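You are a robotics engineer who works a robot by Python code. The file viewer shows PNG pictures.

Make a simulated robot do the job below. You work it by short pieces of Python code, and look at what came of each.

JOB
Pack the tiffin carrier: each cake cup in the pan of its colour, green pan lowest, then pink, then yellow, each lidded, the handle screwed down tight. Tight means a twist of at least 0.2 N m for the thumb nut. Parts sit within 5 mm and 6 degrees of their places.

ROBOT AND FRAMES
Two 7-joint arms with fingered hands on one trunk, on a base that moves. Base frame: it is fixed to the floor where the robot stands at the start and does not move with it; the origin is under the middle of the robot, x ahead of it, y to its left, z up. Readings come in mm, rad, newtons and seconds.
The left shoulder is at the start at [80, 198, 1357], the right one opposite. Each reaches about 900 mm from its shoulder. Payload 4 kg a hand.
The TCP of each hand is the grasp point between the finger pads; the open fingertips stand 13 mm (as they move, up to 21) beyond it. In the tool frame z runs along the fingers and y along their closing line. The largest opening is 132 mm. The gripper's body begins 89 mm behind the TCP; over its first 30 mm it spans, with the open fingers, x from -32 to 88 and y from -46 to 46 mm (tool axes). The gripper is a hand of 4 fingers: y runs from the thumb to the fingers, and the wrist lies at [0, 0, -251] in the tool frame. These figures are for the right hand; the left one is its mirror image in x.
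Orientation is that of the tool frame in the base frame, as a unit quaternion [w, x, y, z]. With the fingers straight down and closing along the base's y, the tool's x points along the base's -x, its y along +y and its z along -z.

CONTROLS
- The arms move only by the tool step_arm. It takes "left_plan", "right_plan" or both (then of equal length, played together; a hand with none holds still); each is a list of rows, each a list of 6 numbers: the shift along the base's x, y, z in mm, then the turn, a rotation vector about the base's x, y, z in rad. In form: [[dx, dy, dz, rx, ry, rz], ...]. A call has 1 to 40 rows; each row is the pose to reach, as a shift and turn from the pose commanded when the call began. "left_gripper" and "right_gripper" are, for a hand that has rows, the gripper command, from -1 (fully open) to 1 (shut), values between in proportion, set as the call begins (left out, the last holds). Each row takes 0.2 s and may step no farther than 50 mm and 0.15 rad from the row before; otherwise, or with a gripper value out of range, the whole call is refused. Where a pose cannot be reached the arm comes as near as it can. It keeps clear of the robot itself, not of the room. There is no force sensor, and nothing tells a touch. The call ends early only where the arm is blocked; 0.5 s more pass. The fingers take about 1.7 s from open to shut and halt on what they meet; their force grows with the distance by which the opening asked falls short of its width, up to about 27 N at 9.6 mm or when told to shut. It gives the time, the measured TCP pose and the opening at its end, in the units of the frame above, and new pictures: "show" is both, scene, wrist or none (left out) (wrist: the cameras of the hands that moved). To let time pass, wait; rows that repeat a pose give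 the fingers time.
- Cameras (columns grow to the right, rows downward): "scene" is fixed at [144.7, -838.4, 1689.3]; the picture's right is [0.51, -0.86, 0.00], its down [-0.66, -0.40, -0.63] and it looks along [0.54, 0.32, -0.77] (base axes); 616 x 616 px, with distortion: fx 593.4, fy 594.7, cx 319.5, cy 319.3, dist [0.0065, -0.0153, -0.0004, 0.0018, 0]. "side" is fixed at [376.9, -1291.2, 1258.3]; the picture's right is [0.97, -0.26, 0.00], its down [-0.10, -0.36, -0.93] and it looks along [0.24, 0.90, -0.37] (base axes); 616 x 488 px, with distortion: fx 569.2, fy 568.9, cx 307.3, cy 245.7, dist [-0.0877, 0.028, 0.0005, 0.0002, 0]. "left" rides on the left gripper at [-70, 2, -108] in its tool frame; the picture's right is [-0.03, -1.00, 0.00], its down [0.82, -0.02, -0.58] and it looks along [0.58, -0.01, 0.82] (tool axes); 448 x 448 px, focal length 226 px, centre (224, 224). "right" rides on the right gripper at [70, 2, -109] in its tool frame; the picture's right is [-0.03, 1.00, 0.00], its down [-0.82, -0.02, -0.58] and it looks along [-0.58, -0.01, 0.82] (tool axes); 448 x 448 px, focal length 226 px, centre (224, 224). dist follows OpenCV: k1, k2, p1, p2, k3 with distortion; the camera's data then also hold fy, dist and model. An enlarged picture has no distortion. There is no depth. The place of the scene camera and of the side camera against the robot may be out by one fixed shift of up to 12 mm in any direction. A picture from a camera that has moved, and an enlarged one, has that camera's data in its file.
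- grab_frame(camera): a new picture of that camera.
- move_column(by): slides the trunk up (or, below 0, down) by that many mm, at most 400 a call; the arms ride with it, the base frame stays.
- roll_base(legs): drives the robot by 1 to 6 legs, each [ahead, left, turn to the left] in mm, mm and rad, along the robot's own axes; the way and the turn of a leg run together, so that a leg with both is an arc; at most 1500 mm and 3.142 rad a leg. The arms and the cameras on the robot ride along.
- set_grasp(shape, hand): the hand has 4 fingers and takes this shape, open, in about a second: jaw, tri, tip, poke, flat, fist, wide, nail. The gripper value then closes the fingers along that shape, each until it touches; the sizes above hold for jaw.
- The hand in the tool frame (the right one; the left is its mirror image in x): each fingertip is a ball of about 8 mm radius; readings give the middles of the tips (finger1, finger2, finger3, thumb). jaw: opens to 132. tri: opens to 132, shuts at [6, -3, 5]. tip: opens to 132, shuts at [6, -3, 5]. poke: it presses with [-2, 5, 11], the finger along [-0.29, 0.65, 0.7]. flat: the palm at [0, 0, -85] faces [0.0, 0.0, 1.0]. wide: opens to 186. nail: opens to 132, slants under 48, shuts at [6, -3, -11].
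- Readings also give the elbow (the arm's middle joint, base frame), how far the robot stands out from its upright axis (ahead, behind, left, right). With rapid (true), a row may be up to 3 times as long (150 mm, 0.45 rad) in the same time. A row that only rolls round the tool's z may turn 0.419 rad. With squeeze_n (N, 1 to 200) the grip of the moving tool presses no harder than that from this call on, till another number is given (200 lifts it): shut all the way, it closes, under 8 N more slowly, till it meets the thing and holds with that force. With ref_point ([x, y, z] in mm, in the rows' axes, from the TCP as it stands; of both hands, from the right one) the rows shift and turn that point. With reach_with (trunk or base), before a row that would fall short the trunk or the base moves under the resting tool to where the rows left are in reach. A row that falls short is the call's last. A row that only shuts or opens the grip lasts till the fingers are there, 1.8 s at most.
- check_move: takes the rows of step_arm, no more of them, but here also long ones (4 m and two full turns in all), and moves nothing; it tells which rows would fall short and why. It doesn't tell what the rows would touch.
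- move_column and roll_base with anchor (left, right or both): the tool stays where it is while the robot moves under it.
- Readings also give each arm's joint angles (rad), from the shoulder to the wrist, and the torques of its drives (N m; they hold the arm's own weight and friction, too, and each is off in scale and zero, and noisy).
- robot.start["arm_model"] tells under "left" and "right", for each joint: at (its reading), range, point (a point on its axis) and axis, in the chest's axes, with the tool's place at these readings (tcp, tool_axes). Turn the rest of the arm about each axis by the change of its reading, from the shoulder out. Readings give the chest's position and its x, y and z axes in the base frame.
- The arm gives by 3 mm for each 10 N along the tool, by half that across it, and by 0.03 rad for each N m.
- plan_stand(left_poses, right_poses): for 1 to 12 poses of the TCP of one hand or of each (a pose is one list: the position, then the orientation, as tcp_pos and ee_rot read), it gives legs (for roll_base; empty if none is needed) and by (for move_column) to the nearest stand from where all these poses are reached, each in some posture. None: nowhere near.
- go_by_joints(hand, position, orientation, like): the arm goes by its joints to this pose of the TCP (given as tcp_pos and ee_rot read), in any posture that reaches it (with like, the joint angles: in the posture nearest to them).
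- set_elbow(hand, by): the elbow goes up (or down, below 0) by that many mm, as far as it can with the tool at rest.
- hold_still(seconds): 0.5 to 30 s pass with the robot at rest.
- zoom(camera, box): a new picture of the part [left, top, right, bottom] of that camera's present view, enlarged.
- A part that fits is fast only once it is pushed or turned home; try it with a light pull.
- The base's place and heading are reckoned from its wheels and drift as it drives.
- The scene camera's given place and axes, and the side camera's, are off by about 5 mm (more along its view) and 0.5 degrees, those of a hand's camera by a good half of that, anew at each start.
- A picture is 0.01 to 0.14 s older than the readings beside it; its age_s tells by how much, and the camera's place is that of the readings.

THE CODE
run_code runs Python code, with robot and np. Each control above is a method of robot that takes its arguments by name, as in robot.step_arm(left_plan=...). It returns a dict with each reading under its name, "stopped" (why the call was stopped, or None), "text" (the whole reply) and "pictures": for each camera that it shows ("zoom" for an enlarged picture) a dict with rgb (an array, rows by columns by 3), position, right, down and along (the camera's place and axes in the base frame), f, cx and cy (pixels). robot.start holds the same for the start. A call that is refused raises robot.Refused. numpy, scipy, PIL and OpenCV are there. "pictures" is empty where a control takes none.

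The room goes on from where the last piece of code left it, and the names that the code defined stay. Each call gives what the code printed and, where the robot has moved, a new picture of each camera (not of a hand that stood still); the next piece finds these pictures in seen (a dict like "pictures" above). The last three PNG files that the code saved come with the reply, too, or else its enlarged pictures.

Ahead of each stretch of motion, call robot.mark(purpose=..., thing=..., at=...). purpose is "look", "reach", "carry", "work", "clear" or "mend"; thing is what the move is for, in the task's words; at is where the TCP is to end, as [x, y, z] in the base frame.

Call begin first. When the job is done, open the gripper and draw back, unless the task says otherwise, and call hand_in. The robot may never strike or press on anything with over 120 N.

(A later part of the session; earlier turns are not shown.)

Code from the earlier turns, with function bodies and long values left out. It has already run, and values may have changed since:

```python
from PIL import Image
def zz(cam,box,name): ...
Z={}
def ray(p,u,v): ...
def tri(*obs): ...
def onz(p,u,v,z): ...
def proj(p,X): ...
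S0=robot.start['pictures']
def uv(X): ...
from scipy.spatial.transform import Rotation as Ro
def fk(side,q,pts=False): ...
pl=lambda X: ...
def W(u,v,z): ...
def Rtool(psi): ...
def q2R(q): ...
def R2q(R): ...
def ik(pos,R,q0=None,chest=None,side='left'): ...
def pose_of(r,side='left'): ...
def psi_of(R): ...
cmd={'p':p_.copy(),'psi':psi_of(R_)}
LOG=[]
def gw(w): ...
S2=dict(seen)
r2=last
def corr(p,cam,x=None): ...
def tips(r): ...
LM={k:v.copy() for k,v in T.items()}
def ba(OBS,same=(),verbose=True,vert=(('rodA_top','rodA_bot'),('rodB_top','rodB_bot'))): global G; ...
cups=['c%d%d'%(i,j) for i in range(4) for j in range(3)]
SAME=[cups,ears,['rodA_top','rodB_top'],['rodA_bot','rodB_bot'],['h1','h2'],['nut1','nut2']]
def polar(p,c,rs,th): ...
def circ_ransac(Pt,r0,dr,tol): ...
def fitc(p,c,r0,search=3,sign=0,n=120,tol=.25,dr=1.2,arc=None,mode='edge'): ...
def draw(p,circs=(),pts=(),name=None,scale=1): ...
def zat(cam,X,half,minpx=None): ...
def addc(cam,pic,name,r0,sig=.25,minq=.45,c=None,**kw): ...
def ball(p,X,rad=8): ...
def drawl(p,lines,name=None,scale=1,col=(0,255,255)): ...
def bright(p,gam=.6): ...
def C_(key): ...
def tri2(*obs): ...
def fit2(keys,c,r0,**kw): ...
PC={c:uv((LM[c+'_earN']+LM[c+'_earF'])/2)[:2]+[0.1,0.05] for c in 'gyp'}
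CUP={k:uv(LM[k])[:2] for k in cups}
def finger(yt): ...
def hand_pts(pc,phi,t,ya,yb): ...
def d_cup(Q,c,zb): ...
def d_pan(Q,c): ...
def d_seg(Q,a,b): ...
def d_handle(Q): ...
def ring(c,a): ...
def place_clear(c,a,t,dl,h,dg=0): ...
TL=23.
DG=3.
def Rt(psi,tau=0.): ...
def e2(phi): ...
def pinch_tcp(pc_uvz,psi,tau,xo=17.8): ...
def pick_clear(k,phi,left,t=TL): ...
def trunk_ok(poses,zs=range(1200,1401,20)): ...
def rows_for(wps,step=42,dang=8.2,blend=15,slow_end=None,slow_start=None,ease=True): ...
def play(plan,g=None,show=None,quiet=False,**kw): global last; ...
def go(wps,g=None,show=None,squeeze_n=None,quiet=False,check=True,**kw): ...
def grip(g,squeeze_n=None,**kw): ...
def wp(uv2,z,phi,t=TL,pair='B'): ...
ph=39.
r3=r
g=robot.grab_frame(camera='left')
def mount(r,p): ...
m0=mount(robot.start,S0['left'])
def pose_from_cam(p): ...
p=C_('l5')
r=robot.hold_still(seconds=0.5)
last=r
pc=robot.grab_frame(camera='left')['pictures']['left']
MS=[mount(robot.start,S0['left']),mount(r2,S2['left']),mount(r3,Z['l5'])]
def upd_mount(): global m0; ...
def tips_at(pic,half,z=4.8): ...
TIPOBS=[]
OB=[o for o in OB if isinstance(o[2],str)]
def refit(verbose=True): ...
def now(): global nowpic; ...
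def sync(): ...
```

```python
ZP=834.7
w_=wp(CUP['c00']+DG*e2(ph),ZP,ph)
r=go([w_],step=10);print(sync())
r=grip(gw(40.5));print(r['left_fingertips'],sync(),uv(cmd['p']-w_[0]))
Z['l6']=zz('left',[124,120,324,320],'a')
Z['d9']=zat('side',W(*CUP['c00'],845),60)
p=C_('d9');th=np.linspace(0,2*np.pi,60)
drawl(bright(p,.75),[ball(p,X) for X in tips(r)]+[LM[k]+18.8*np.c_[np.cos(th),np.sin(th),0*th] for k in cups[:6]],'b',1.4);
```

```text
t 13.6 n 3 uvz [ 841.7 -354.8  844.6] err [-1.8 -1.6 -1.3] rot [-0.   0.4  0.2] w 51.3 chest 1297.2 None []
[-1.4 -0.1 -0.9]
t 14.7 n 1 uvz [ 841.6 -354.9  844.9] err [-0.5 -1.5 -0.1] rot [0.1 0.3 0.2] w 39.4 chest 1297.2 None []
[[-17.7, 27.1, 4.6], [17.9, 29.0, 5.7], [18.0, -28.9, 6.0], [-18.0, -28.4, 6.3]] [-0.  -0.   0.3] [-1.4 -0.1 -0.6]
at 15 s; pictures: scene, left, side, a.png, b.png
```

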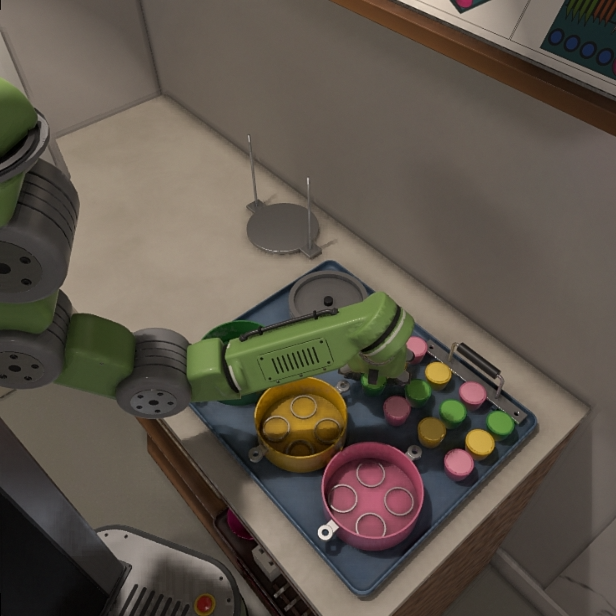

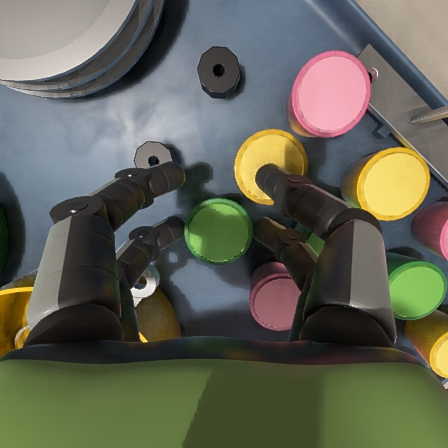

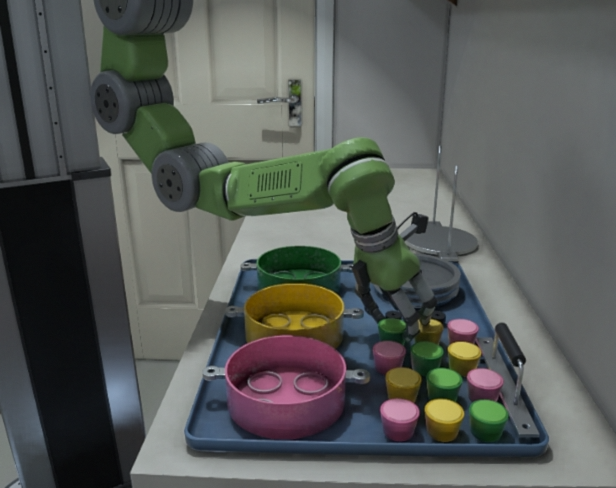

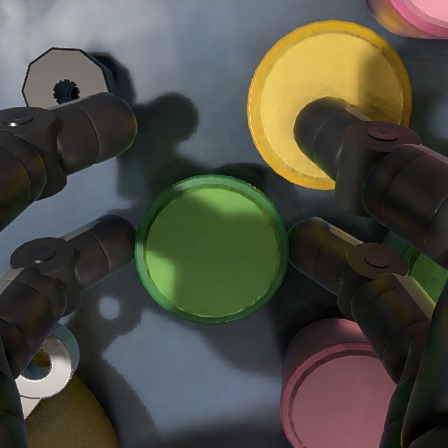

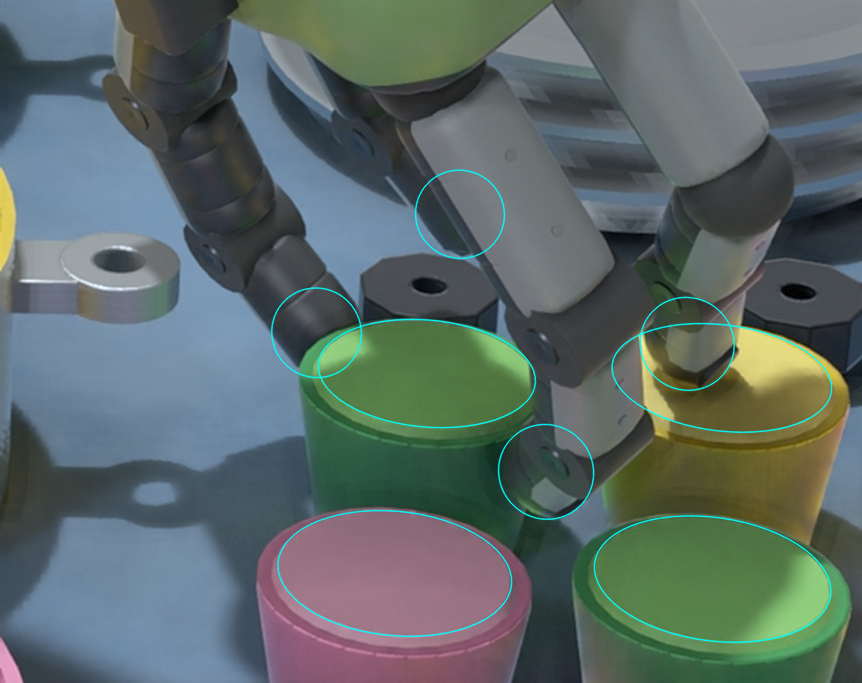

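```python
def cup_in_hand(show=None):
    """centre of the held cup's top, from the hand camera (its height in the hand taken as known)"""
    p,R=now();xo=17.8 if cmd['tau']>=0 else -17.8
    pc_=p+R@np.array([xo,0,4.6]);phi=cmd['psi'] if cmd['tau']>=0 else cmd['psi']+180
    c=pc_+W(*(-DG*e2(phi)),0);c[2]=pc_[2]+HOLD['dz']
    pic=zat('left',c,45);pp=corr(pic,'left');o=fitc(pp,c,18.85,search=3.5,sign=-1,dr=.8)
    if show: draw(bright(pp,.8),[o[:2]] if o else [],name=show,scale=1.5)
    return o,pc_
HOLD={'dz':0}
p,R=now();HOLD['dz']=LM['c00'][2]-(p+R@np.array([17.8,0,4.6]))[2]
o,pc_=cup_in_hand();print('before lift',HOLD,uv(o[0]-pc_),o[1:],'moved',uv(o[0]-LM['c00']))
a=46.6;rg_=ring('g',45);start=uv(pc_)[:2]
robot.mark(purpose='carry',thing='green cake cup',at=wp(rg_+4.5*e2(a),840,a)[0].round().tolist())
r=go([wp(start,895,ph),wp(rg_+4.5*e2(a),893,a)],blend=22,slow_start=(8,8));print(sync())
o,pc_=cup_in_hand('a');print(uv(o[0]-pc_),o[1:],'cup vs ring',uv(o[0])[:2]-rg_,o[0][2])
Z['d10']=zat('side',o[0]-[0,0,20],70)
draw(bright(C_('d10'),.75),[o[:2],(o[0]-[0,0,31.7],17)],name='b',scale=1.4);
```

```text
before lift {'dz': np.float64(4.335060770677842)} [-1.7 -1.6  4.3] (np.float64(18.811664446481505), np.float64(0.7166666666666667)) moved [-0.8  0.2  0. ]
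t 17.1 n 11 uvz [ 793.  -265.6  904.2] err [  72.5 -125.7    0. ] rot [-0.4  0.3 -4.8] w 39.9 chest 1282.1 stopped in row 8 (left hand): the arm was blocked; the commanded pose is now the measured one []
Traceback (most recent call last):
  File "code30", line 14, in <module>
    r=go([wp(start,895,ph),wp(rg_+4.5*e2(a),893,a)],blend=22,slow_start=(8,8));print(sync())
  File "code25", line 45, in go
    return play(plan,g,show,quiet,**ex)
  File "code25", line 37, in play
    if r['stopped'] or np.linalg.norm(p-cmd['p'])>6: raise RuntimeError(r['text'])
                                                     ^^^^^^^^^^^^^^^^^^^^^^^^^^^^^
RuntimeError: time_s: 17.1
left_tcp_pos: [676.4, -491.8, 904.2]
left_ee_rot: [0.191, -0.207, 0.959, 0.04]
left_gripper_width: 39.9
left_shape: tip
left_fingertips: [[-18.5, 27.5, 5.0], [17.9, 29.2, 4.0], [18.2, -28.5, 5.4], [-18.2, -29.4, 5.8]]
left_joint angles: [0.625, -0.642, 1.164, 1.559, 1.852, 2.407, -1.489]
left_joint torques: [1.11, 4.58, 9.66, 7.24, -0.37, -0.38, 0.06]
left_elbow: [372.2, -338.8, 1020.9]
right_tcp_pos: [-215.9, -677.2, 934.5]
right_ee_rot: [-0.001, 0.624, 0.782, 0.001]
right_gripper_width: 131.9
right_shape: jaw
right_fingertips: [[19.0, 74.2, 4.6], [-18.4, 74.3, 4.7], [-17.9, -73.9, 5.0], [18.1, -74.5, 4.8]]
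right_joint angles: [0.871, -0.74, 1.587, 1.218, 1.827, 2.88, -0.614]
right_joint torques: [0.23, 4.55, 17.32, 7.93, -0.14, -0.06, 0.03]
right_elbow: [-41.3, -447.2, 1072.0]
left joints allow a turn about the tool's z of: [0.524, -4.887]
trunk travel left (down, up): [-691.0, 149.0]
robot x, y, heading: [151.0, -295.9, -1.348]
stands out: [379.0, 275.0, 506.0, 526.0]
chest position: [155.1, -299.1, 1282.1]
chest axes: [[0.2227, -0.9749, -0.0021], [0.9749, 0.2227, -0.0004], [0.0009, -0.002, 1.0]]
stopped in row 8 (left hand): the arm was blocked; the commanded pose is now the measured one
at 17 s; pictures: scene, left, side, 068_zoom.png
```

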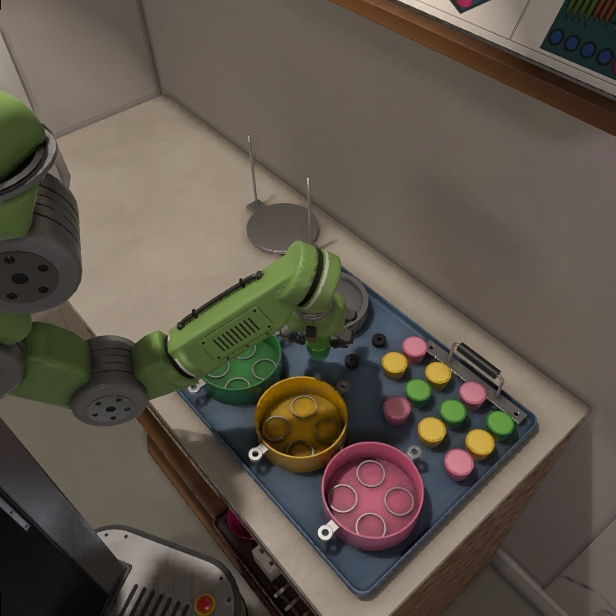

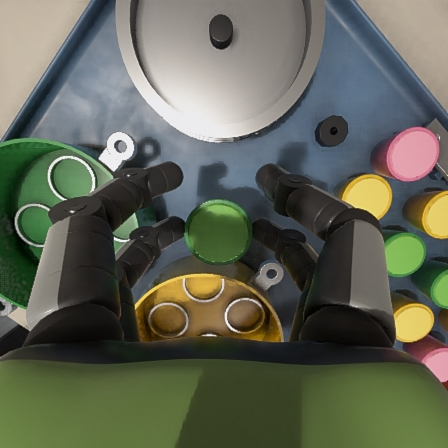

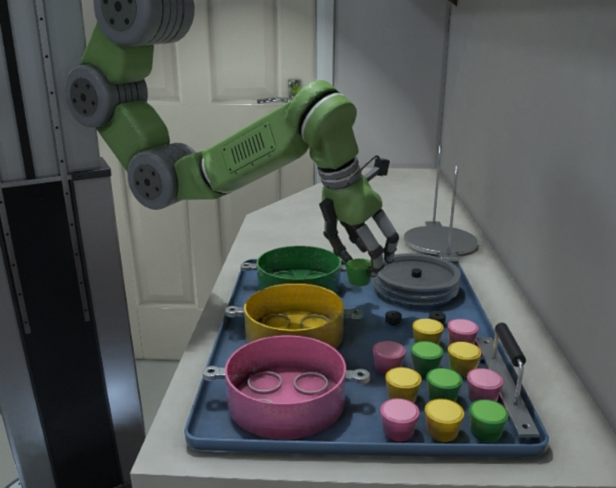

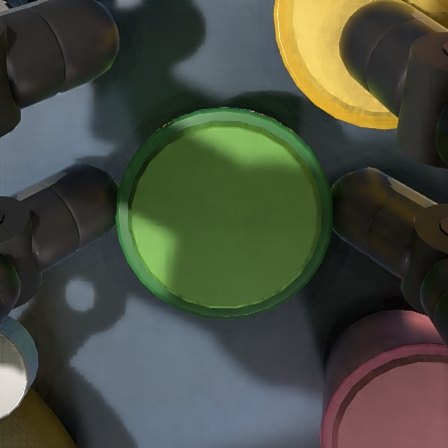

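```python
p,R=now();print(uv(p),psi_of(R))
old=dict(cmd);cmd['p']=pose_of(LOG[-2])[0];cmd['psi']=39.
rows,_=rows_for([wp(start,895,ph),wp(rg_+4.5*e2(a),893,a)],blend=22,slow_start=(8,8))
q=np.array(LOG[-2]['left_joint angles']);np.set_printoptions(precision=2)
for i,w in enumerate(rows):
    pos=cmd['p']+w[:3];Rr=Ro.from_rotvec(w[3:]).as_matrix()@Rt(39,TL);q2,e=ik(pos,Rr,q0=q)
    print(i+1,uv(pos).round(),q2,'speed',(q2-q)/.2,'j3 knuckle',fk('left',q2,True)[2][2].round());q=q2
np.set_printoptions(precision=1)
cmd['p']=p.copy();cmd['psi']=psi_of(R);cmd['tau']=np.degrees(np.arcsin(-R[2,0]));print(cmd)
zz('side',[0,0,308,244],'a');zz('scene',[0,200,260,460],'b');
o,pc_=cup_in_hand('c');print(uv(o[0]-pc_),o[1:])
```

```text
[ 791.9 -263.6  903.6] 42.041767382346436
1 [ 842. -355.  853.] [ 0.45 -0.34  1.05  1.19  1.98  2.19 -1.18] speed [-0.05 -0.15  0.36  0.06 -0.27  0.38 -0.28] j3 knuckle [  28.  174. -158.]
2 [ 842. -354.  865.] [ 0.45 -0.35  1.09  1.19  1.95  2.23 -1.21] speed [ 0.   -0.04  0.19 -0.02 -0.13  0.2  -0.18] j3 knuckle [  27.  173. -158.]
3 [ 842. -354.  888.] [ 0.46 -0.37  1.16  1.18  1.9   2.3  -1.28] speed [ 0.01 -0.07  0.36 -0.07 -0.24  0.34 -0.32] j3 knuckle [  25.  172. -157.]
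4 [ 831. -335.  906.] [ 0.48 -0.46  1.25  1.22  1.86  2.36 -1.35] speed [ 0.13 -0.45  0.45  0.22 -0.22  0.3  -0.36] j3 knuckle [  13.  164. -151.]
5 [ 811. -300.  906.] [ 0.54 -0.6   1.28  1.35  1.87  2.36 -1.38] speed [ 0.28 -0.71  0.14  0.62  0.03 -0.01 -0.17] j3 knuckle [  -3.  150. -139.]
6 [ 791. -264.  905.] [ 0.61 -0.73  1.29  1.48  1.89  2.34 -1.41] speed [ 0.35 -0.65  0.03  0.66  0.11 -0.09 -0.16] j3 knuckle [ -13.  135. -125.]
7 [ 771. -228.  905.] [ 0.7  -0.84  1.27  1.61  1.93  2.31 -1.45] speed [ 0.44 -0.57 -0.08  0.65  0.19 -0.18 -0.16] j3 knuckle [ -18.  118. -112.]
8 [ 751. -194.  905.] [ 0.8  -0.93  1.24  1.73  1.98  2.26 -1.48] speed [ 0.52 -0.46 -0.15  0.59  0.26 -0.25 -0.19] j3 knuckle [ -15.  102. -100.]
9 [ 736. -167.  904.] [ 0.9  -0.99  1.21  1.81  2.03  2.21 -1.52] speed [ 0.48 -0.29 -0.15  0.41  0.25 -0.24 -0.19] j3 knuckle [ -9.  89. -92.]
10 [ 726. -150.  904.] [ 0.97 -1.03  1.19  1.86  2.07  2.18 -1.55] speed [ 0.37 -0.17 -0.11  0.25  0.2  -0.18 -0.16] j3 knuckle [ -3.  80. -87.]
11 [ 720. -140.  904.] [ 1.01 -1.04  1.18  1.88  2.09  2.16 -1.57] speed [ 0.22 -0.08 -0.06  0.12  0.11 -0.1  -0.1 ] j3 knuckle [  2.  76. -85.]
{'p': array([ 675.9, -489.5,  903.6]), 'psi': np.float64(42.041767382346436), 'tau': np.float64(22.636595570390785)}
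[-2.1 -2.   4.3] (np.float64(18.746392965501038), np.float64(0.7833333333333333))
at 17 s; pictures: a.png, b.png, c.png
```

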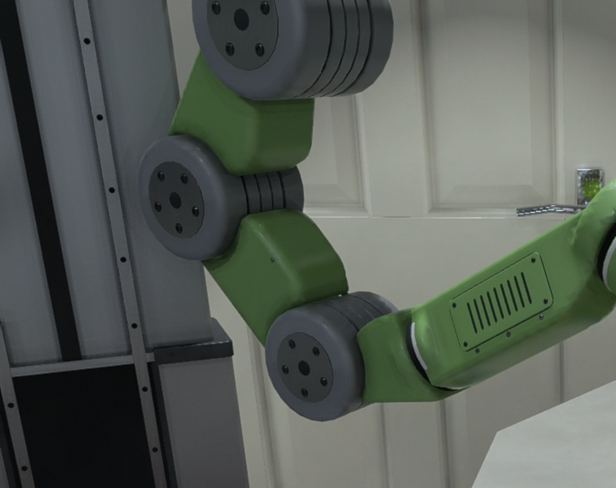

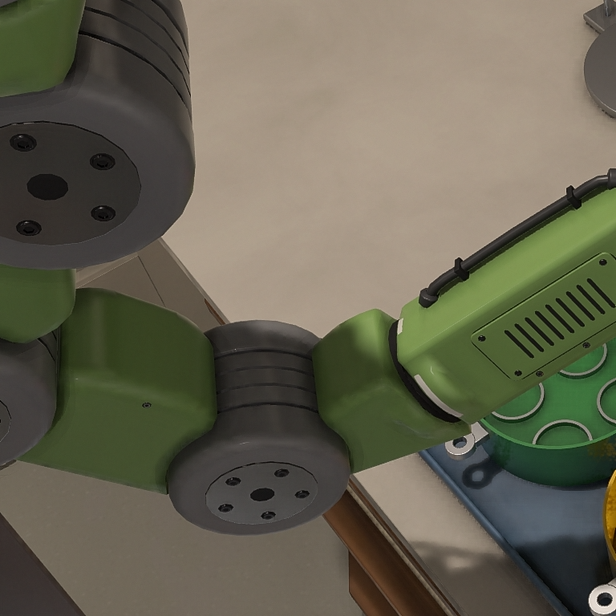

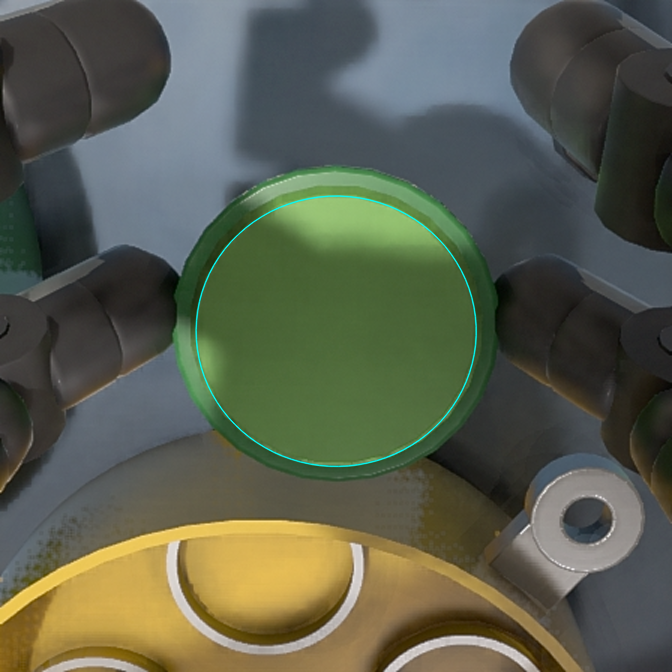

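```python
for px in [(120,320),(338,324),(174,322),(279,324)]: print('column foot',onz(Z['b1'],*px,250)[:2]-[3.7,-4.8])
# column edge: side picture now, against the start picture of the left camera
o,d=ray(S0['left'],186,207);o2,d2=ray(S0['left'],152,340);print(onz(S0['left'],186,207,250),[ (o2+d2*t).round() for t in (400,500,600)])
sd=corr(seen['side'],'side') if 'side' in seen else corr(robot.grab_frame(camera='side')['pictures']['side'],'side')
C=np.array(last['chest position']);A=np.array(last['chest axes']).T
for px in [(105,172),(95,100),(84,0)]:
    o,d=ray(sd,*px);oc,dc=A.T@(o-C),A.T@d
    print(px,[(oc+dc*(x-oc[0])/dc[0]).round() for x in (-30,-60,-100)])
q=np.array(last['left_joint angles']);print('knuckle now',fk('left',q,True)[2][2],'axis',fk('left',q,True)[2][3])
for zc in (1282,1330,1370,1400,1425):
    Cc=C.copy();Cc[2]=zc
    for nm,w in (('g45 hi',wp(rg_+4.5*e2(a),893,a)),('g45 lo',wp(rg_+4.5*e2(a),840,a))):
        best=None
        for q1 in (-.8,-.4,0,.3):
            q0=q.copy();q0[1]=q1;q0[2]=1.16-(q1+.64)*1.6;qq,e=ik(w[0],Rt(w[1],w[2]),q0=q0,chest=Cc)
            if e<.3 and (best is None or qq[1]>best[1]): best=qq
        print(zc,nm,best,fk('left',best,True)[2][2].round(),'elbow z',round(zc+fk('left',best,True)[2][3][2]))
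```

```text
column foot [-77.8 147.6]
column foot [ -76.3 -137.2]
column foot [-79.   77.2]
column foot [-78.4 -60. ]
[-69.4 137.1 250. ] [array([114.,  79., 942.]), array([ 28., 105., 897.]), array([-58., 130., 853.])]
(105, 172) [array([ -30.,  127., -277.]), array([ -60.,  131., -285.]), array([-100.,  135., -295.])]
(95, 100) [array([ -30.,  126., -152.]), array([ -60.,  129., -155.]), array([-100.,  133., -160.])]
(84, 0) [array([-30., 127.,   8.]), array([-60., 130.,   9.]), array([-100.,  135.,   10.])]
knuckle now [  -2.9  139.9 -134.5] axis [  90.4  207.1 -262. ]
1282 g45 hi [ 1.  -0.4  0.3  2.4  1.6  2.7 -2.1] [  46.  146. -156.] elbow z 955
1282 g45 lo [ 1.  -0.3 -0.1  2.5  2.   2.3 -1.7] [  56.  163. -163.] elbow z 951
1330 g45 hi [ 1.  -0.2 -0.1  2.5  1.9  2.4 -1.8] [  57.  164. -163.] elbow z 998
1330 g45 lo [ 1.  -0.3 -0.2  2.4  2.2  2.1 -1.5] [  54.  160. -161.] elbow z 1003
1370 g45 hi [ 1.  -0.3 -0.2  2.5  2.1  2.1 -1.5] [  55.  160. -162.] elbow z 1042
1370 g45 lo [ 1.  -0.3 -0.2  2.3  2.3  1.9 -1.4] [  54.  159. -161.] elbow z 1046
1400 g45 hi [ 1.  -0.3 -0.2  2.4  2.2  2.  -1.4] [  54.  159. -161.] elbow z 1075
1400 g45 lo [ 1.  -0.3 -0.3  2.3  2.3  1.7 -1.3] [  54.  160. -161.] elbow z 1077
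1425 g45 hi [ 1.  -0.3 -0.2  2.3  2.3  1.9 -1.3] [  54.  159. -161.] elbow z 1101
1425 g45 lo [ 1.  -0.3 -0.3  2.2  2.4  1.6 -1.2] [  55.  161. -162.] elbow z 1102
at 17 s; pictures: none, as the robot has not moved
```

```python
def col_clear(q):
    P_=fk('left',q,True)[2];az=q[0];ax=np.array([-np.sin(az),np.cos(az),0]);fw=np.array([np.cos(az),np.sin(az),0]);best=1e9
    for j in (2,3):
        c=P_[j]-ax*((P_[j]-P_[1])@ax)
        for s in np.linspace(-48,48,5):
            X=c+s*ax-48*fw;best=min(best,np.hypot(max(X[0]+77,0),max(X[1]-137,0)) if (X[0]>-77 or X[1]>137) else X[0]+77)
    return best
def sim_rows(rows,q=None,zc=None,verbose=False,p0=None,R0=None):
    q=np.array(last['left_joint angles']) if q is None else q;Cc=np.array(last['chest position'],float)
    if zc: Cc[2]=zc
    p0=cmd['p'] if p0 is None else p0;R0=Rt(cmd['psi'],cmd['tau']) if R0 is None else R0;out=[]
    for w in rows:
        q2,e=ik(p0+w[:3],Ro.from_rotvec(w[3:]).as_matrix()@R0,q0=q,chest=Cc)
        out.append((col_clear(q2),e,abs(q2-q).max()/.2,q2[5],Cc[2]+fk('left',q2,True)[2][3][2]));q=q2
    o=np.array(out);return dict(col=o[:,0].min().round(),err=o[:,1].max().round(1),speed=o[1:,2].max().round(2) if len(o)>1 else 0,q6=o[:,3].max().round(2),elbow=o[:,4].min().round()),q
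print('now',col_clear(np.array(last['left_joint angles'])),'row 8',col_clear(np.array([.8,-.93,1.24,1.73,2,2.2,-1.5])),'start',col_clear(np.array(robot.start['left_joint angles'])))
rows,_=rows_for([wp(rg_+4.5*e2(a),893,a)])
for zc in (1282,1340,1375,1410):
    q=np.array(last['left_joint angles'])
    for z in np.linspace(1282,zc,6): _,q=sim_rows([[0.]*6],q,z)
    print(zc,q,sim_rows(rows,q,zc))
    ql=q.copy();ql[1:4]=[-.25,.2,1.9];_,ql=sim_rows([[0.]*6],ql,zc)
    print('   low elbow',ql,round(fk('left',ql,True)[2][3][2]-fk('left',q,True)[2][3][2]),sim_rows(rows,ql,zc))
```

```text
now 15.608474255475855 row 8 -6.168906308739636 start 97.18608929438204
1282 [ 0.6 -0.6  1.2  1.6  1.8  2.4 -1.5] ({'col': np.float64(-1.0), 'err': np.float64(0.0), 'speed': np.float64(0.44), 'q6': np.float64(2.41), 'elbow': np.float64(1019.0)}, array([ 1. , -0.9,  1.1,  2. ,  2. ,  2.2, -1.6]))
   low elbow [ 0.6 -0.4  0.7  1.9  1.6  2.7 -1.8] -39 ({'col': np.float64(30.0), 'err': np.float64(0.0), 'speed': np.float64(0.44), 'q6': np.float64(2.71), 'elbow': np.float64(976.0)}, array([ 1. , -0.6,  0.6,  2.2,  1.8,  2.5, -1.9]))
1340 [ 0.6 -0.6  1.   1.6  2.   2.2 -1.3] ({'col': np.float64(5.0), 'err': np.float64(0.0), 'speed': np.float64(0.44), 'q6': np.float64(2.2), 'elbow': np.float64(1057.0)}, array([ 1. , -0.9,  0.9,  1.9,  2.2,  2. , -1.5]))
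   low elbow [ 0.6 -0.3  0.4  2.   1.8  2.4 -1.5] -40 ({'col': np.float64(39.0), 'err': np.float64(0.0), 'speed': np.float64(0.44), 'q6': np.float64(2.43), 'elbow': np.float64(1016.0)}, array([ 1. , -0.5,  0.3,  2.3,  2. ,  2.2, -1.6]))
1375 [ 0.6 -0.6  0.9  1.6  2.1  2.1 -1.2] ({'col': np.float64(8.0), 'err': np.float64(0.0), 'speed': np.float64(0.44), 'q6': np.float64(2.07), 'elbow': np.float64(1083.0)}, array([ 1. , -0.9,  0.8,  1.9,  2.2,  1.9, -1.4]))
   low elbow [ 0.6 -0.3  0.3  1.9  2.   2.3 -1.3] -36 ({'col': np.float64(40.0), 'err': np.float64(0.0), 'speed': np.float64(0.44), 'q6': np.float64(2.25), 'elbow': np.float64(1047.0)}, array([ 1. , -0.5,  0.3,  2.2,  2.2,  2. , -1.5]))
1410 [ 0.6 -0.5  0.8  1.5  2.1  2.  -1.1] ({'col': np.float64(11.0), 'err': np.float64(0.0), 'speed': np.float64(0.44), 'q6': np.float64(1.95), 'elbow': np.float64(1111.0)}, array([ 1. , -0.8,  0.7,  1.8,  2.3,  1.7, -1.3]))
   low elbow [ 0.6 -0.2  0.2  1.9  2.1  2.1 -1.2] -31 ({'col': np.float64(36.0), 'err': np.float64(0.0), 'speed': np.float64(0.44), 'q6': np.float64(2.09), 'elbow': np.float64(1079.0)}, array([ 1. , -0.5,  0.2,  2.1,  2.2,  1.9, -1.4]))
at 17 s; pictures: none, as the robot has not moved
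```

```python
robot.mark(purpose='mend',thing='green cake cup',at=cmd['p'].round().tolist())
r=robot.move_column(by=85,anchor='left');last=r;print(r['stopped'],r['chest position'],r['left_joint angles'],r['left_elbow'])
r=robot.set_elbow(hand='left',by=-45);last=r;print(r['stopped'],r['chest position'],r['left_joint angles'],r['left_elbow'],col_clear(np.array(r['left_joint angles'])))
def resync():
    p,R=now();cmd['p']=p.copy();ps=psi_of(R);cmd['psi']+=(ps-cmd['psi']+180)%360-180;cmd['tau']=np.degrees(np.arcsin(-R[2,0]))
    return np.degrees(uv(Ro.from_matrix(R@Rt(cmd['psi'],cmd['tau']).T).as_rotvec()))
print(resync(),cmd)
plan=rows_for([wp(rg_+4.5*e2(a),893,a)],step=30);res=sim_rows(plan[0]);print(res)
if res[0]['col']>25:
    robot.mark(purpose='carry',thing='green cake cup',at=wp(rg_+4.5*e2(a),840,a)[0].round().tolist())
    r=go([wp(rg_+4.5*e2(a),893,a)],step=30);print(sync(),r['left_joint angles'],col_clear(np.array(r['left_joint angles'])))
    o,pc_=cup_in_hand('a');print(uv(o[0]-pc_),o[1:],'cup vs ring',uv(o[0])[:2]-rg_,o[0][2])
    Z['d10']=zat('side',o[0]-[0,0,20],70)
    draw(bright(C_('d10'),.75),[o[:2],(o[0]-[0,0,31.7],17)],name='b',scale=1.4);
```

```text
None [152.2, -298.2, 1359.0] [0.628, -0.604, 0.958, 1.536, 2.063, 2.105, -1.227] [360.6, -328.8, 1074.0]
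None [152.6, -297.4, 1354.9] [0.627, -0.328, 0.485, 1.869, 1.923, 2.313, -1.403] [368.2, -334.7, 1034.3] 60.585424392233755
[-0.3 -0.3 -0.2] {'p': array([ 676.4, -488.8,  903.5]), 'psi': np.float64(42.062695833654814), 'tau': np.float64(22.642887654023085)}
({'col': np.float64(32.0), 'err': np.float64(0.0), 'speed': np.float64(0.4), 'q6': np.float64(2.31), 'elbow': np.float64(1036.0)}, array([ 1. , -0.6,  0.4,  2.2,  2.1,  2.1, -1.5]))
t 23.6 n 7 uvz [ 721.  -142.1  905.3] err [ 0.6 -2.2  1.1] rot [-0.4 -0.2 -0.2] w 39.2 chest 1354.5 None []
[ 1.5 -0.5  0.4] [1.023, -0.607, 0.45, 2.15, 2.135, 2.107, -1.541] 39.56679800152278
[-2.2 -2.1  4.3] (np.float64(18.714502648281886), np.float64(0.85)) cup vs ring [2.4 0.7] 897.6907057099797
at 24 s; pictures: scene, right, left, side, a.png, b.png
```

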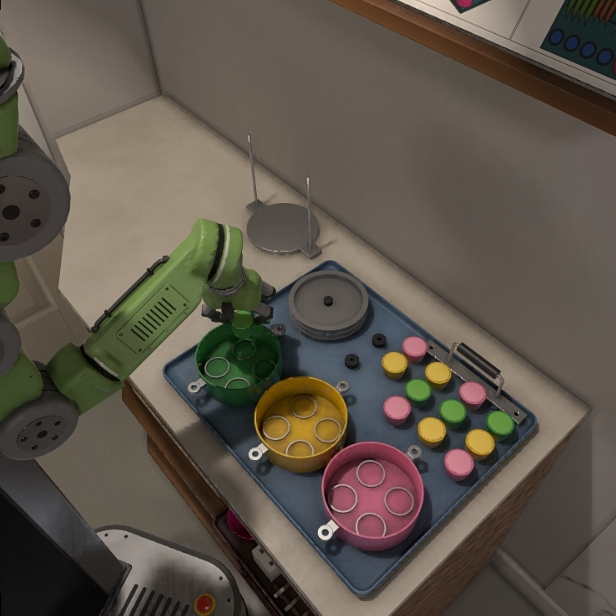

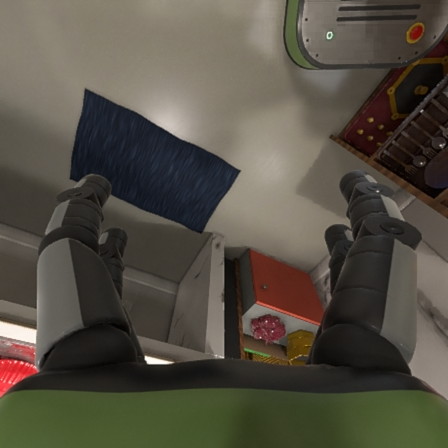

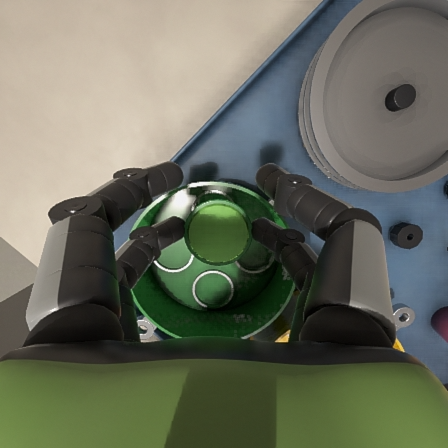

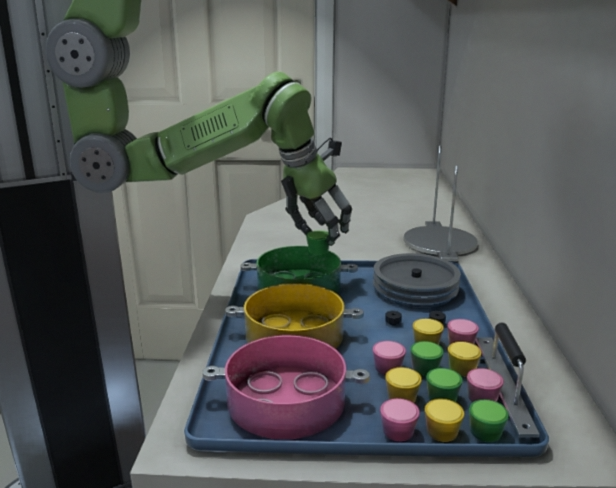

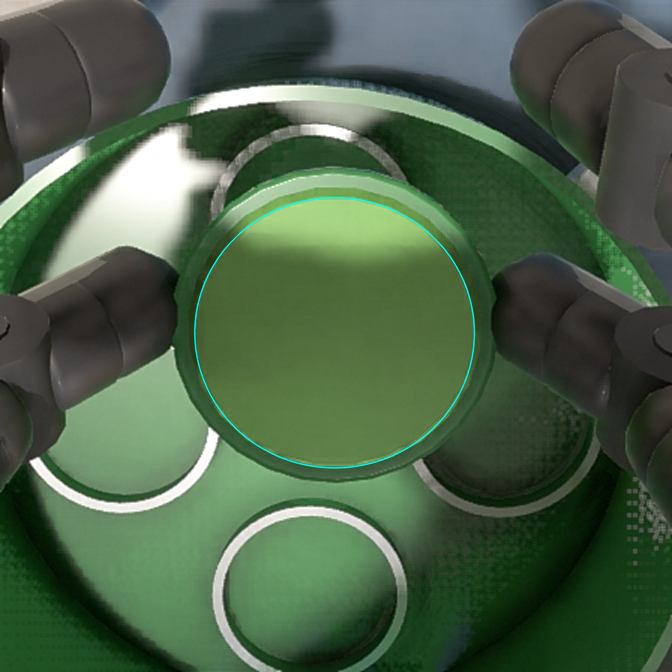

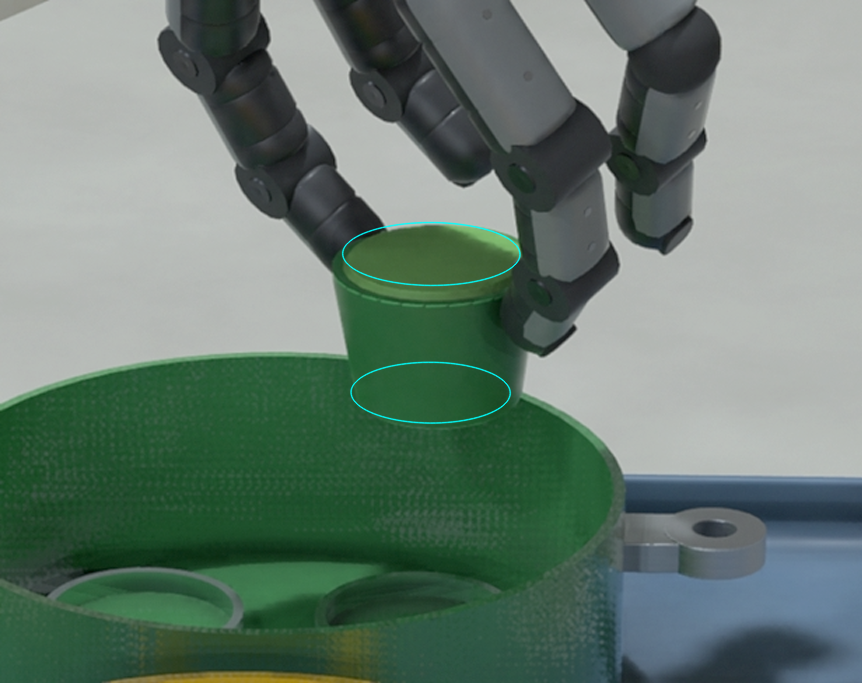

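```python
def pan_check(c,show=None):
    m=W(*PC[c],814.2);pic=zat('left',m+[0,0,20],90);p=corr(pic,'left');out=[];cs=[]
    for a_ in (45,135,225,315):
        c0=W(*ring(c,a_),814.2);o=fitc(p,c0,20,search=2,sign=1,dr=.5)
        if o and o[2]>.3: out.append((a_,uv(o[0]-c0)[:2].round(1).tolist(),round(o[2],2)));cs.append(o[:2])
    c0=W(*PC[c],857.5);o=fitc(p,c0,71.5,search=2,sign=0,dr=.6,n=240)
    if o and o[2]>.2: out.append(('rim',uv(o[0]-c0)[:2].round(1).tolist(),round(o[1],1),round(o[2],2)));cs.append(o[:2])
    if show: draw(bright(p,.8),cs,name=show,scale=1.5)
    return out
print(pan_check('g'))
r=go([wp(rg_+3.8*e2(a),870,a,19),wp(rg_+3.8*e2(a),838.6,a,19)],step=16,slow_end=(8,6));print(sync())
o,pc_=cup_in_hand('a');print(uv(o[0]-pc_),o[1:],'cup vs ring',uv(o[0])[:2]-rg_,o[0][2]);print(pan_check('g'))
Z['s9']=zat('scene',o[0],70);Image.fromarray(bright(Z['s9'])['rgb']).save('b.png')
Z['d10']=zat('side',o[0],70);Image.fromarray(bright(Z['d10'])['rgb']).save('c.png')
```

```text
[(135, [-0.2, 1.7], np.float64(0.32)), (225, [-0.6, 4.8], np.float64(1.0)), (315, [-0.8, 4.8], np.float64(0.51)), ('rim', [-0.3, 2.8], np.float64(71.9), np.float64(0.39))]
t 25.2 n 5 uvz [ 718.8 -139.5  849.6] err [-1.6  0.4  0.9] rot [-0.4 -0.5 -0.2] w 39.1 chest 1354.6 None []
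[-1.6  1.7  1.8]
[-2.1 -1.9  4.3] (np.float64(19.173489751760428), np.float64(0.675)) cup vs ring [-1.   2.5] 844.7321174121636
[(45, [-1.2, 1.0], np.float64(0.31)), (225, [-1.7, 5.0], np.float64(1.0)), ('rim', [1.3, -1.9], np.float64(71.4), np.float64(0.26))]
at 25 s; pictures: scene, left, side, a.png, b.png, c.png
```

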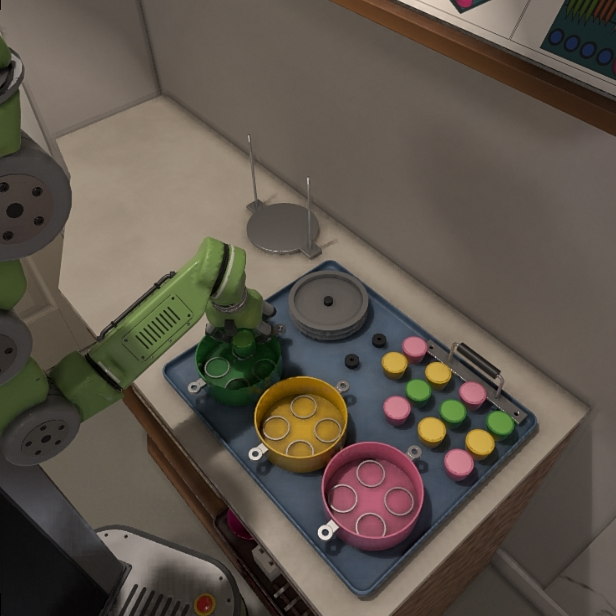

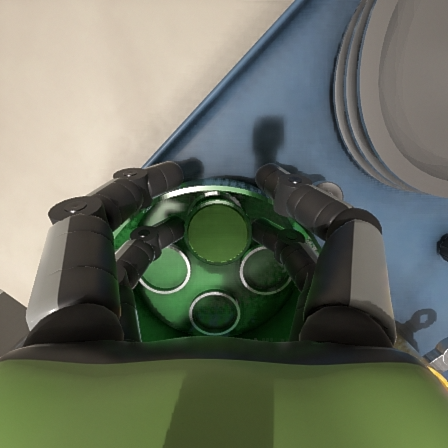

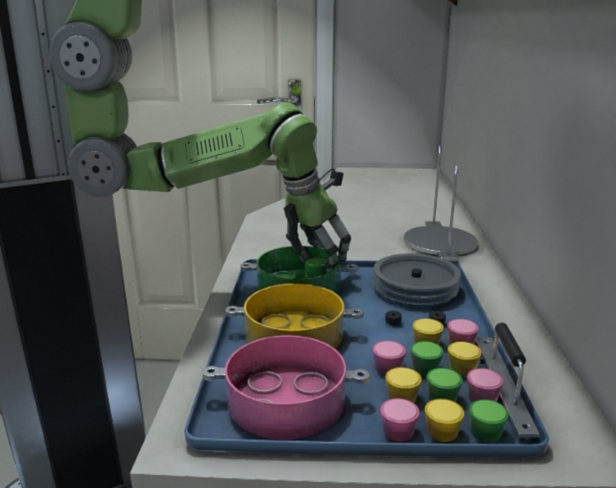

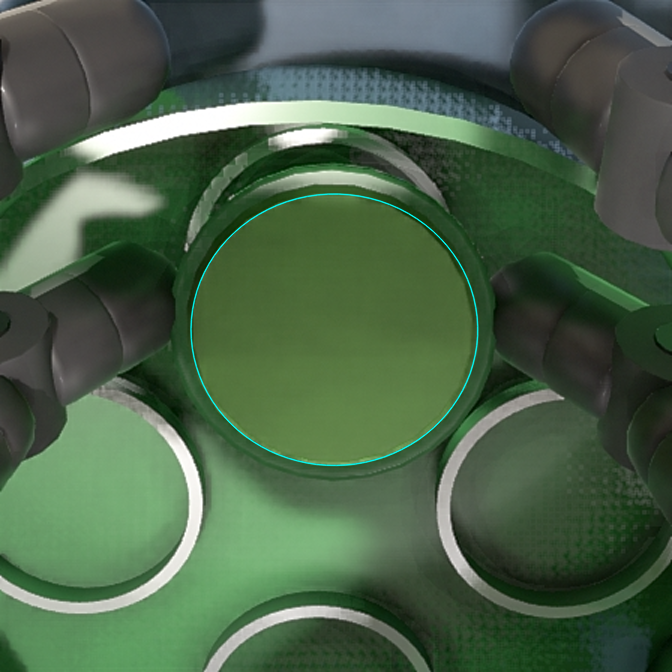

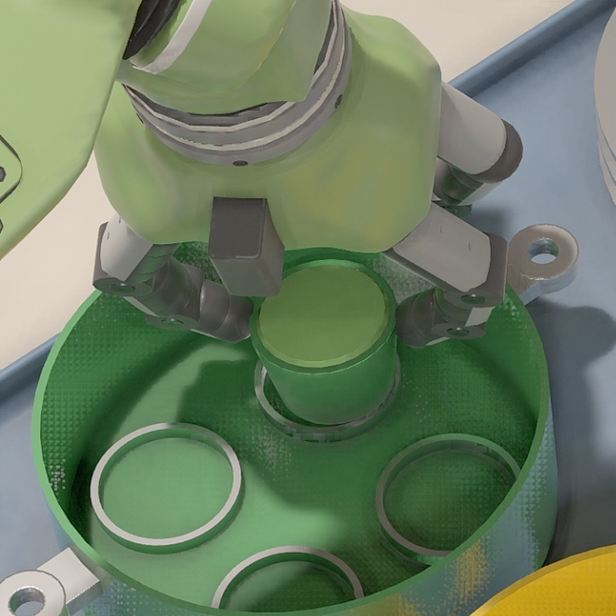

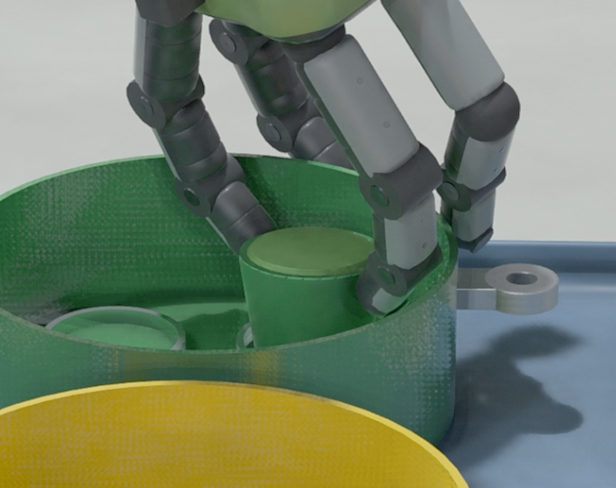

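```python
print(last['robot x, y, heading'],last['chest position'],last['chest axes'])
X=fit2(('s9','d10'),o[0]-W(0,3,0),18.8,search=4,sign=-1);print('cup by fixed cams',uv(X[0]),X[1:],'by hand cam',uv(o[0]),'ring model',rg_)
for a_ in (135,225,315):
    c0=W(*ring('g',a_),814.2);k=fitc(C_('s9'),c0,20,search=3,sign=1,dr=.5);print('scene ring',a_,uv(k[0]-c0),k[1:])
for e_ in ('g_earN','g_earF'):
    k=fitc(C_('s9'),LM[e_],5,search=2.5,sign=1);print(e_,uv(k[0]-LM[e_]),k[1:])
Z['l7']=zz('left',[100,130,348,378],'x');Z['l8']=zz('left',[250,0,448,198],'x')
p=C_('l7');draw(bright(p,.7),[(W(*ring('g',a_),814.2),20) for a_ in (45,135,225,315)]+[(W(*PC['g'],857.5),71.5)],name='a',scale=2)
p=C_('l8');draw(bright(p,.9),[(W(884.3,-184,846),64.96),(W(884.3,-184,846),74.85)],name='b',scale=1.5)
p=C_('d10');drawl(bright(p,.7),[ball(p,X) for X in tips_at(nowpic,28.6)],'c',1.4);
```

```text
[151.0, -295.9, -1.348] [151.8, -296.7, 1354.6] [[0.2226, -0.9749, -0.0005], [0.9749, 0.2226, 0.0003], [-0.0002, -0.0005, 1.0]]
cup by fixed cams [ 707.4 -155.8  844.8] ([(np.float64(20.02), np.float64(0.55)), (np.float64(18.34), np.float64(0.52))], [0.8, 0.8]) by hand cam [ 706.3 -151.3  844.7] ring model [ 707.3 -153.8]
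scene ring 135 [ 0.3 -0.4  0. ] (np.float64(19.865246725106722), np.float64(0.9083333333333333))
scene ring 225 [0.3 0.1 0. ] (np.float64(19.832907147799123), np.float64(0.48333333333333334))
scene ring 315 [-0.1 -0.   0. ] (np.float64(19.886449884572688), np.float64(0.8))
g_earN [-0.  -0.2  0. ] (np.float64(5.058051157471318), np.float64(0.6833333333333333))
g_earF [0.7 0.2 0. ] (np.float64(4.303616931625098), np.float64(0.6666666666666666))
at 25 s; pictures: a.png, b.png, c.png
```

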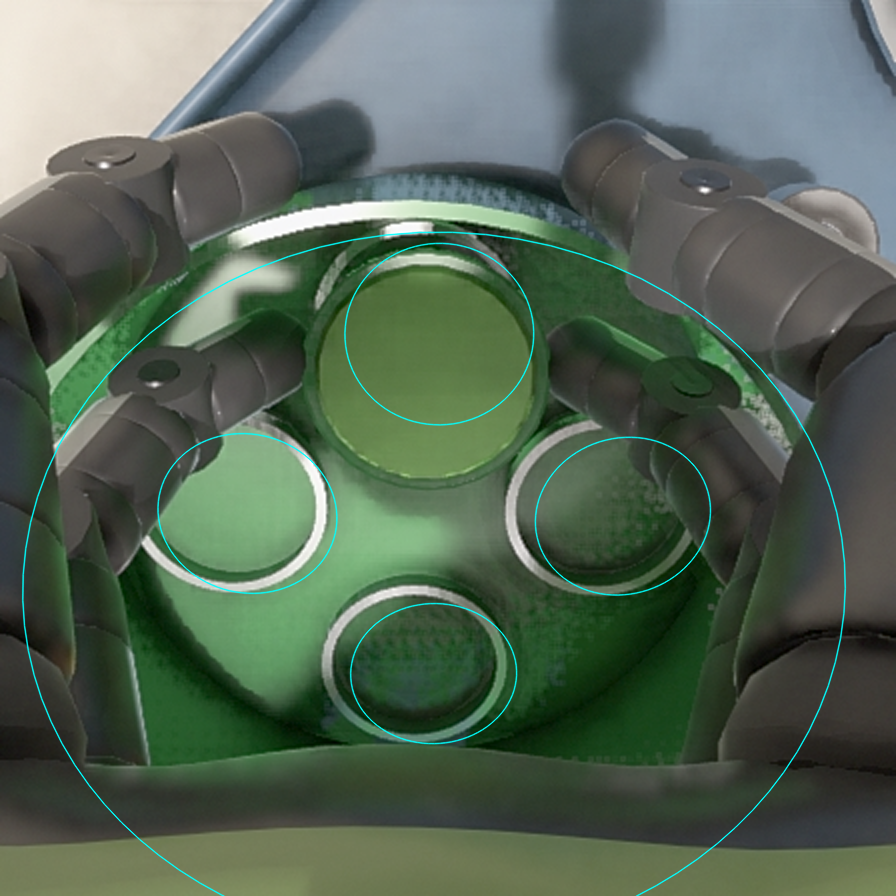

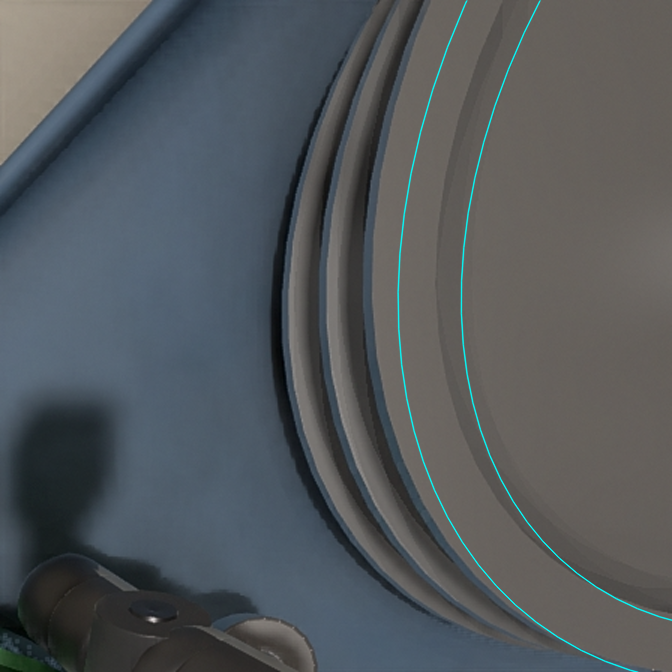

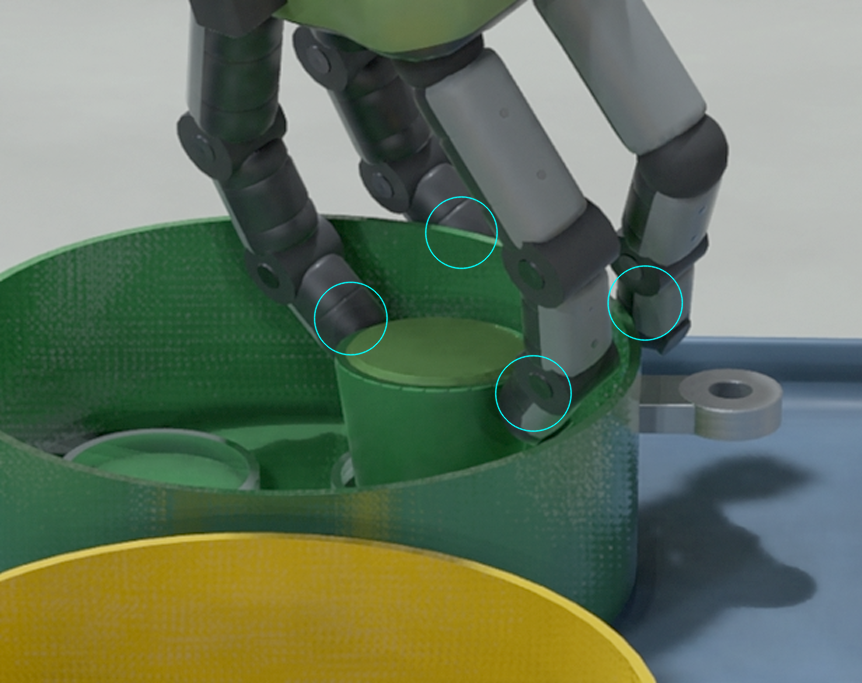

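```python
r=go([(cmd['p']+W(0.2,2.2,-2.8),cmd['psi'],cmd['tau'])]);print(sync())
robot.mark(purpose='clear',thing='green cake cup',at=(cmd['p']+[0,0,40]).round().tolist())
r=grip(gw(50));print(r['left_fingertips'],sync())
Z['s9']=zat('scene',W(*rg_,840),70);p=C_('s9');k=fitc(p,W(*rg_,841),18.8,search=3,sign=-1);print(uv(k[0])[:2]-rg_,k[1:])
draw(bright(p),[k[:2],(W(*PC['g'],857.5),71.5)],name='a');
```

```text
t 25.7 n 1 uvz [ 719.1 -136.6  848.5] err [ 0.  -0.6  0.7] rot [-0.4 -0.4 -0.2] w 39.5 chest 1354.6 None []
[ 0.7 -1.5 -0.1]
t 26.5 n 1 uvz [ 719.3 -136.7  848. ] err [-0.4  0.7  0.3] rot [-0.3 -0.5 -0.2] w 48.3 chest 1354.5 None []
[[-17.7, 32.6, 4.4], [17.9, 32.0, 5.0], [17.0, -32.2, 5.9], [-17.8, -32.0, 5.8]] [ 0.2 -0.1 -0.3]
[0.6 3.7] (np.float64(19.875073002979594), np.float64(0.475))
at 27 s; pictures: scene, left, side, a.png
```

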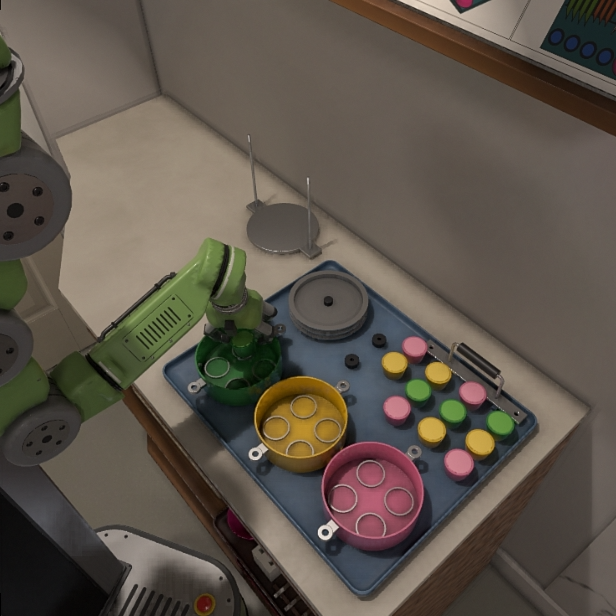

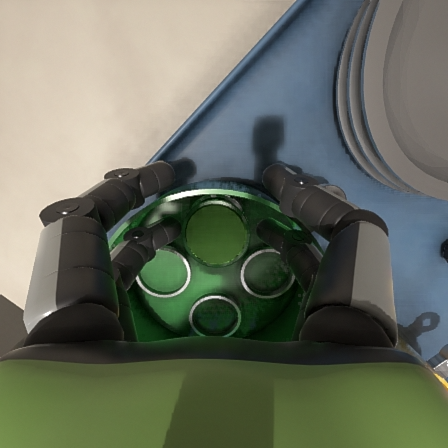

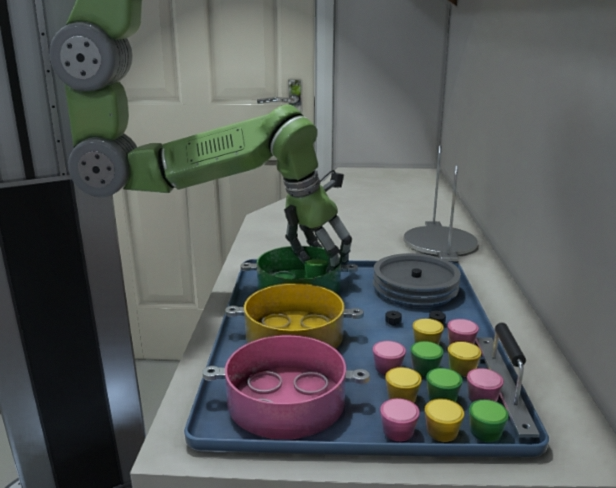

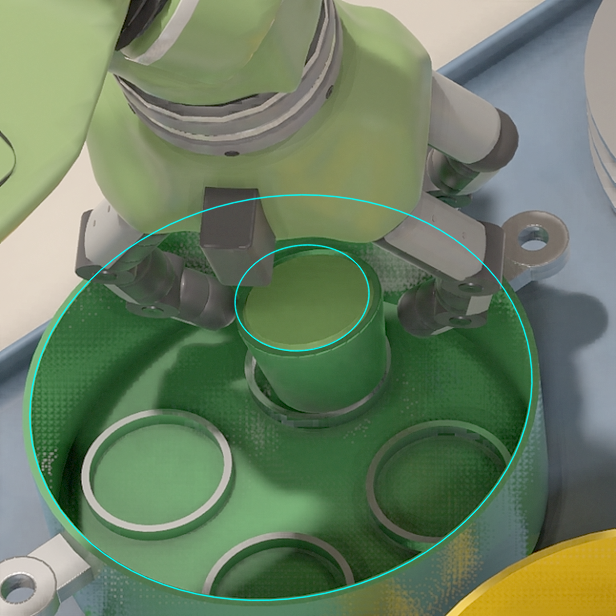

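```python
def circ(c,r_):
    th=np.linspace(0,2*np.pi,90);return np.array(c)+r_*np.c_[np.cos(th),np.sin(th),0*th]
Z['s9']=zat('scene',W(*rg_,830),30);Z['d10']=zat('side',W(*rg_,835),30);Z['l7']=zz('left',[165,180,270,285],'x')
L_=[circ(W(*rg_,841),18.8),circ(W(*rg_,809.2),17),circ(W(*rg_,814),20)]
drawl(bright(C_('s9'),.55),L_,'a',1.4);drawl(bright(C_('d10'),.55),L_,'b',1.4);drawl(bright(C_('l7'),.55),[x+W(-1.3,4.8,0) for x in L_],'c',1.6);
```

```text
at 27 s; pictures: a.png, b.png, c.png
```

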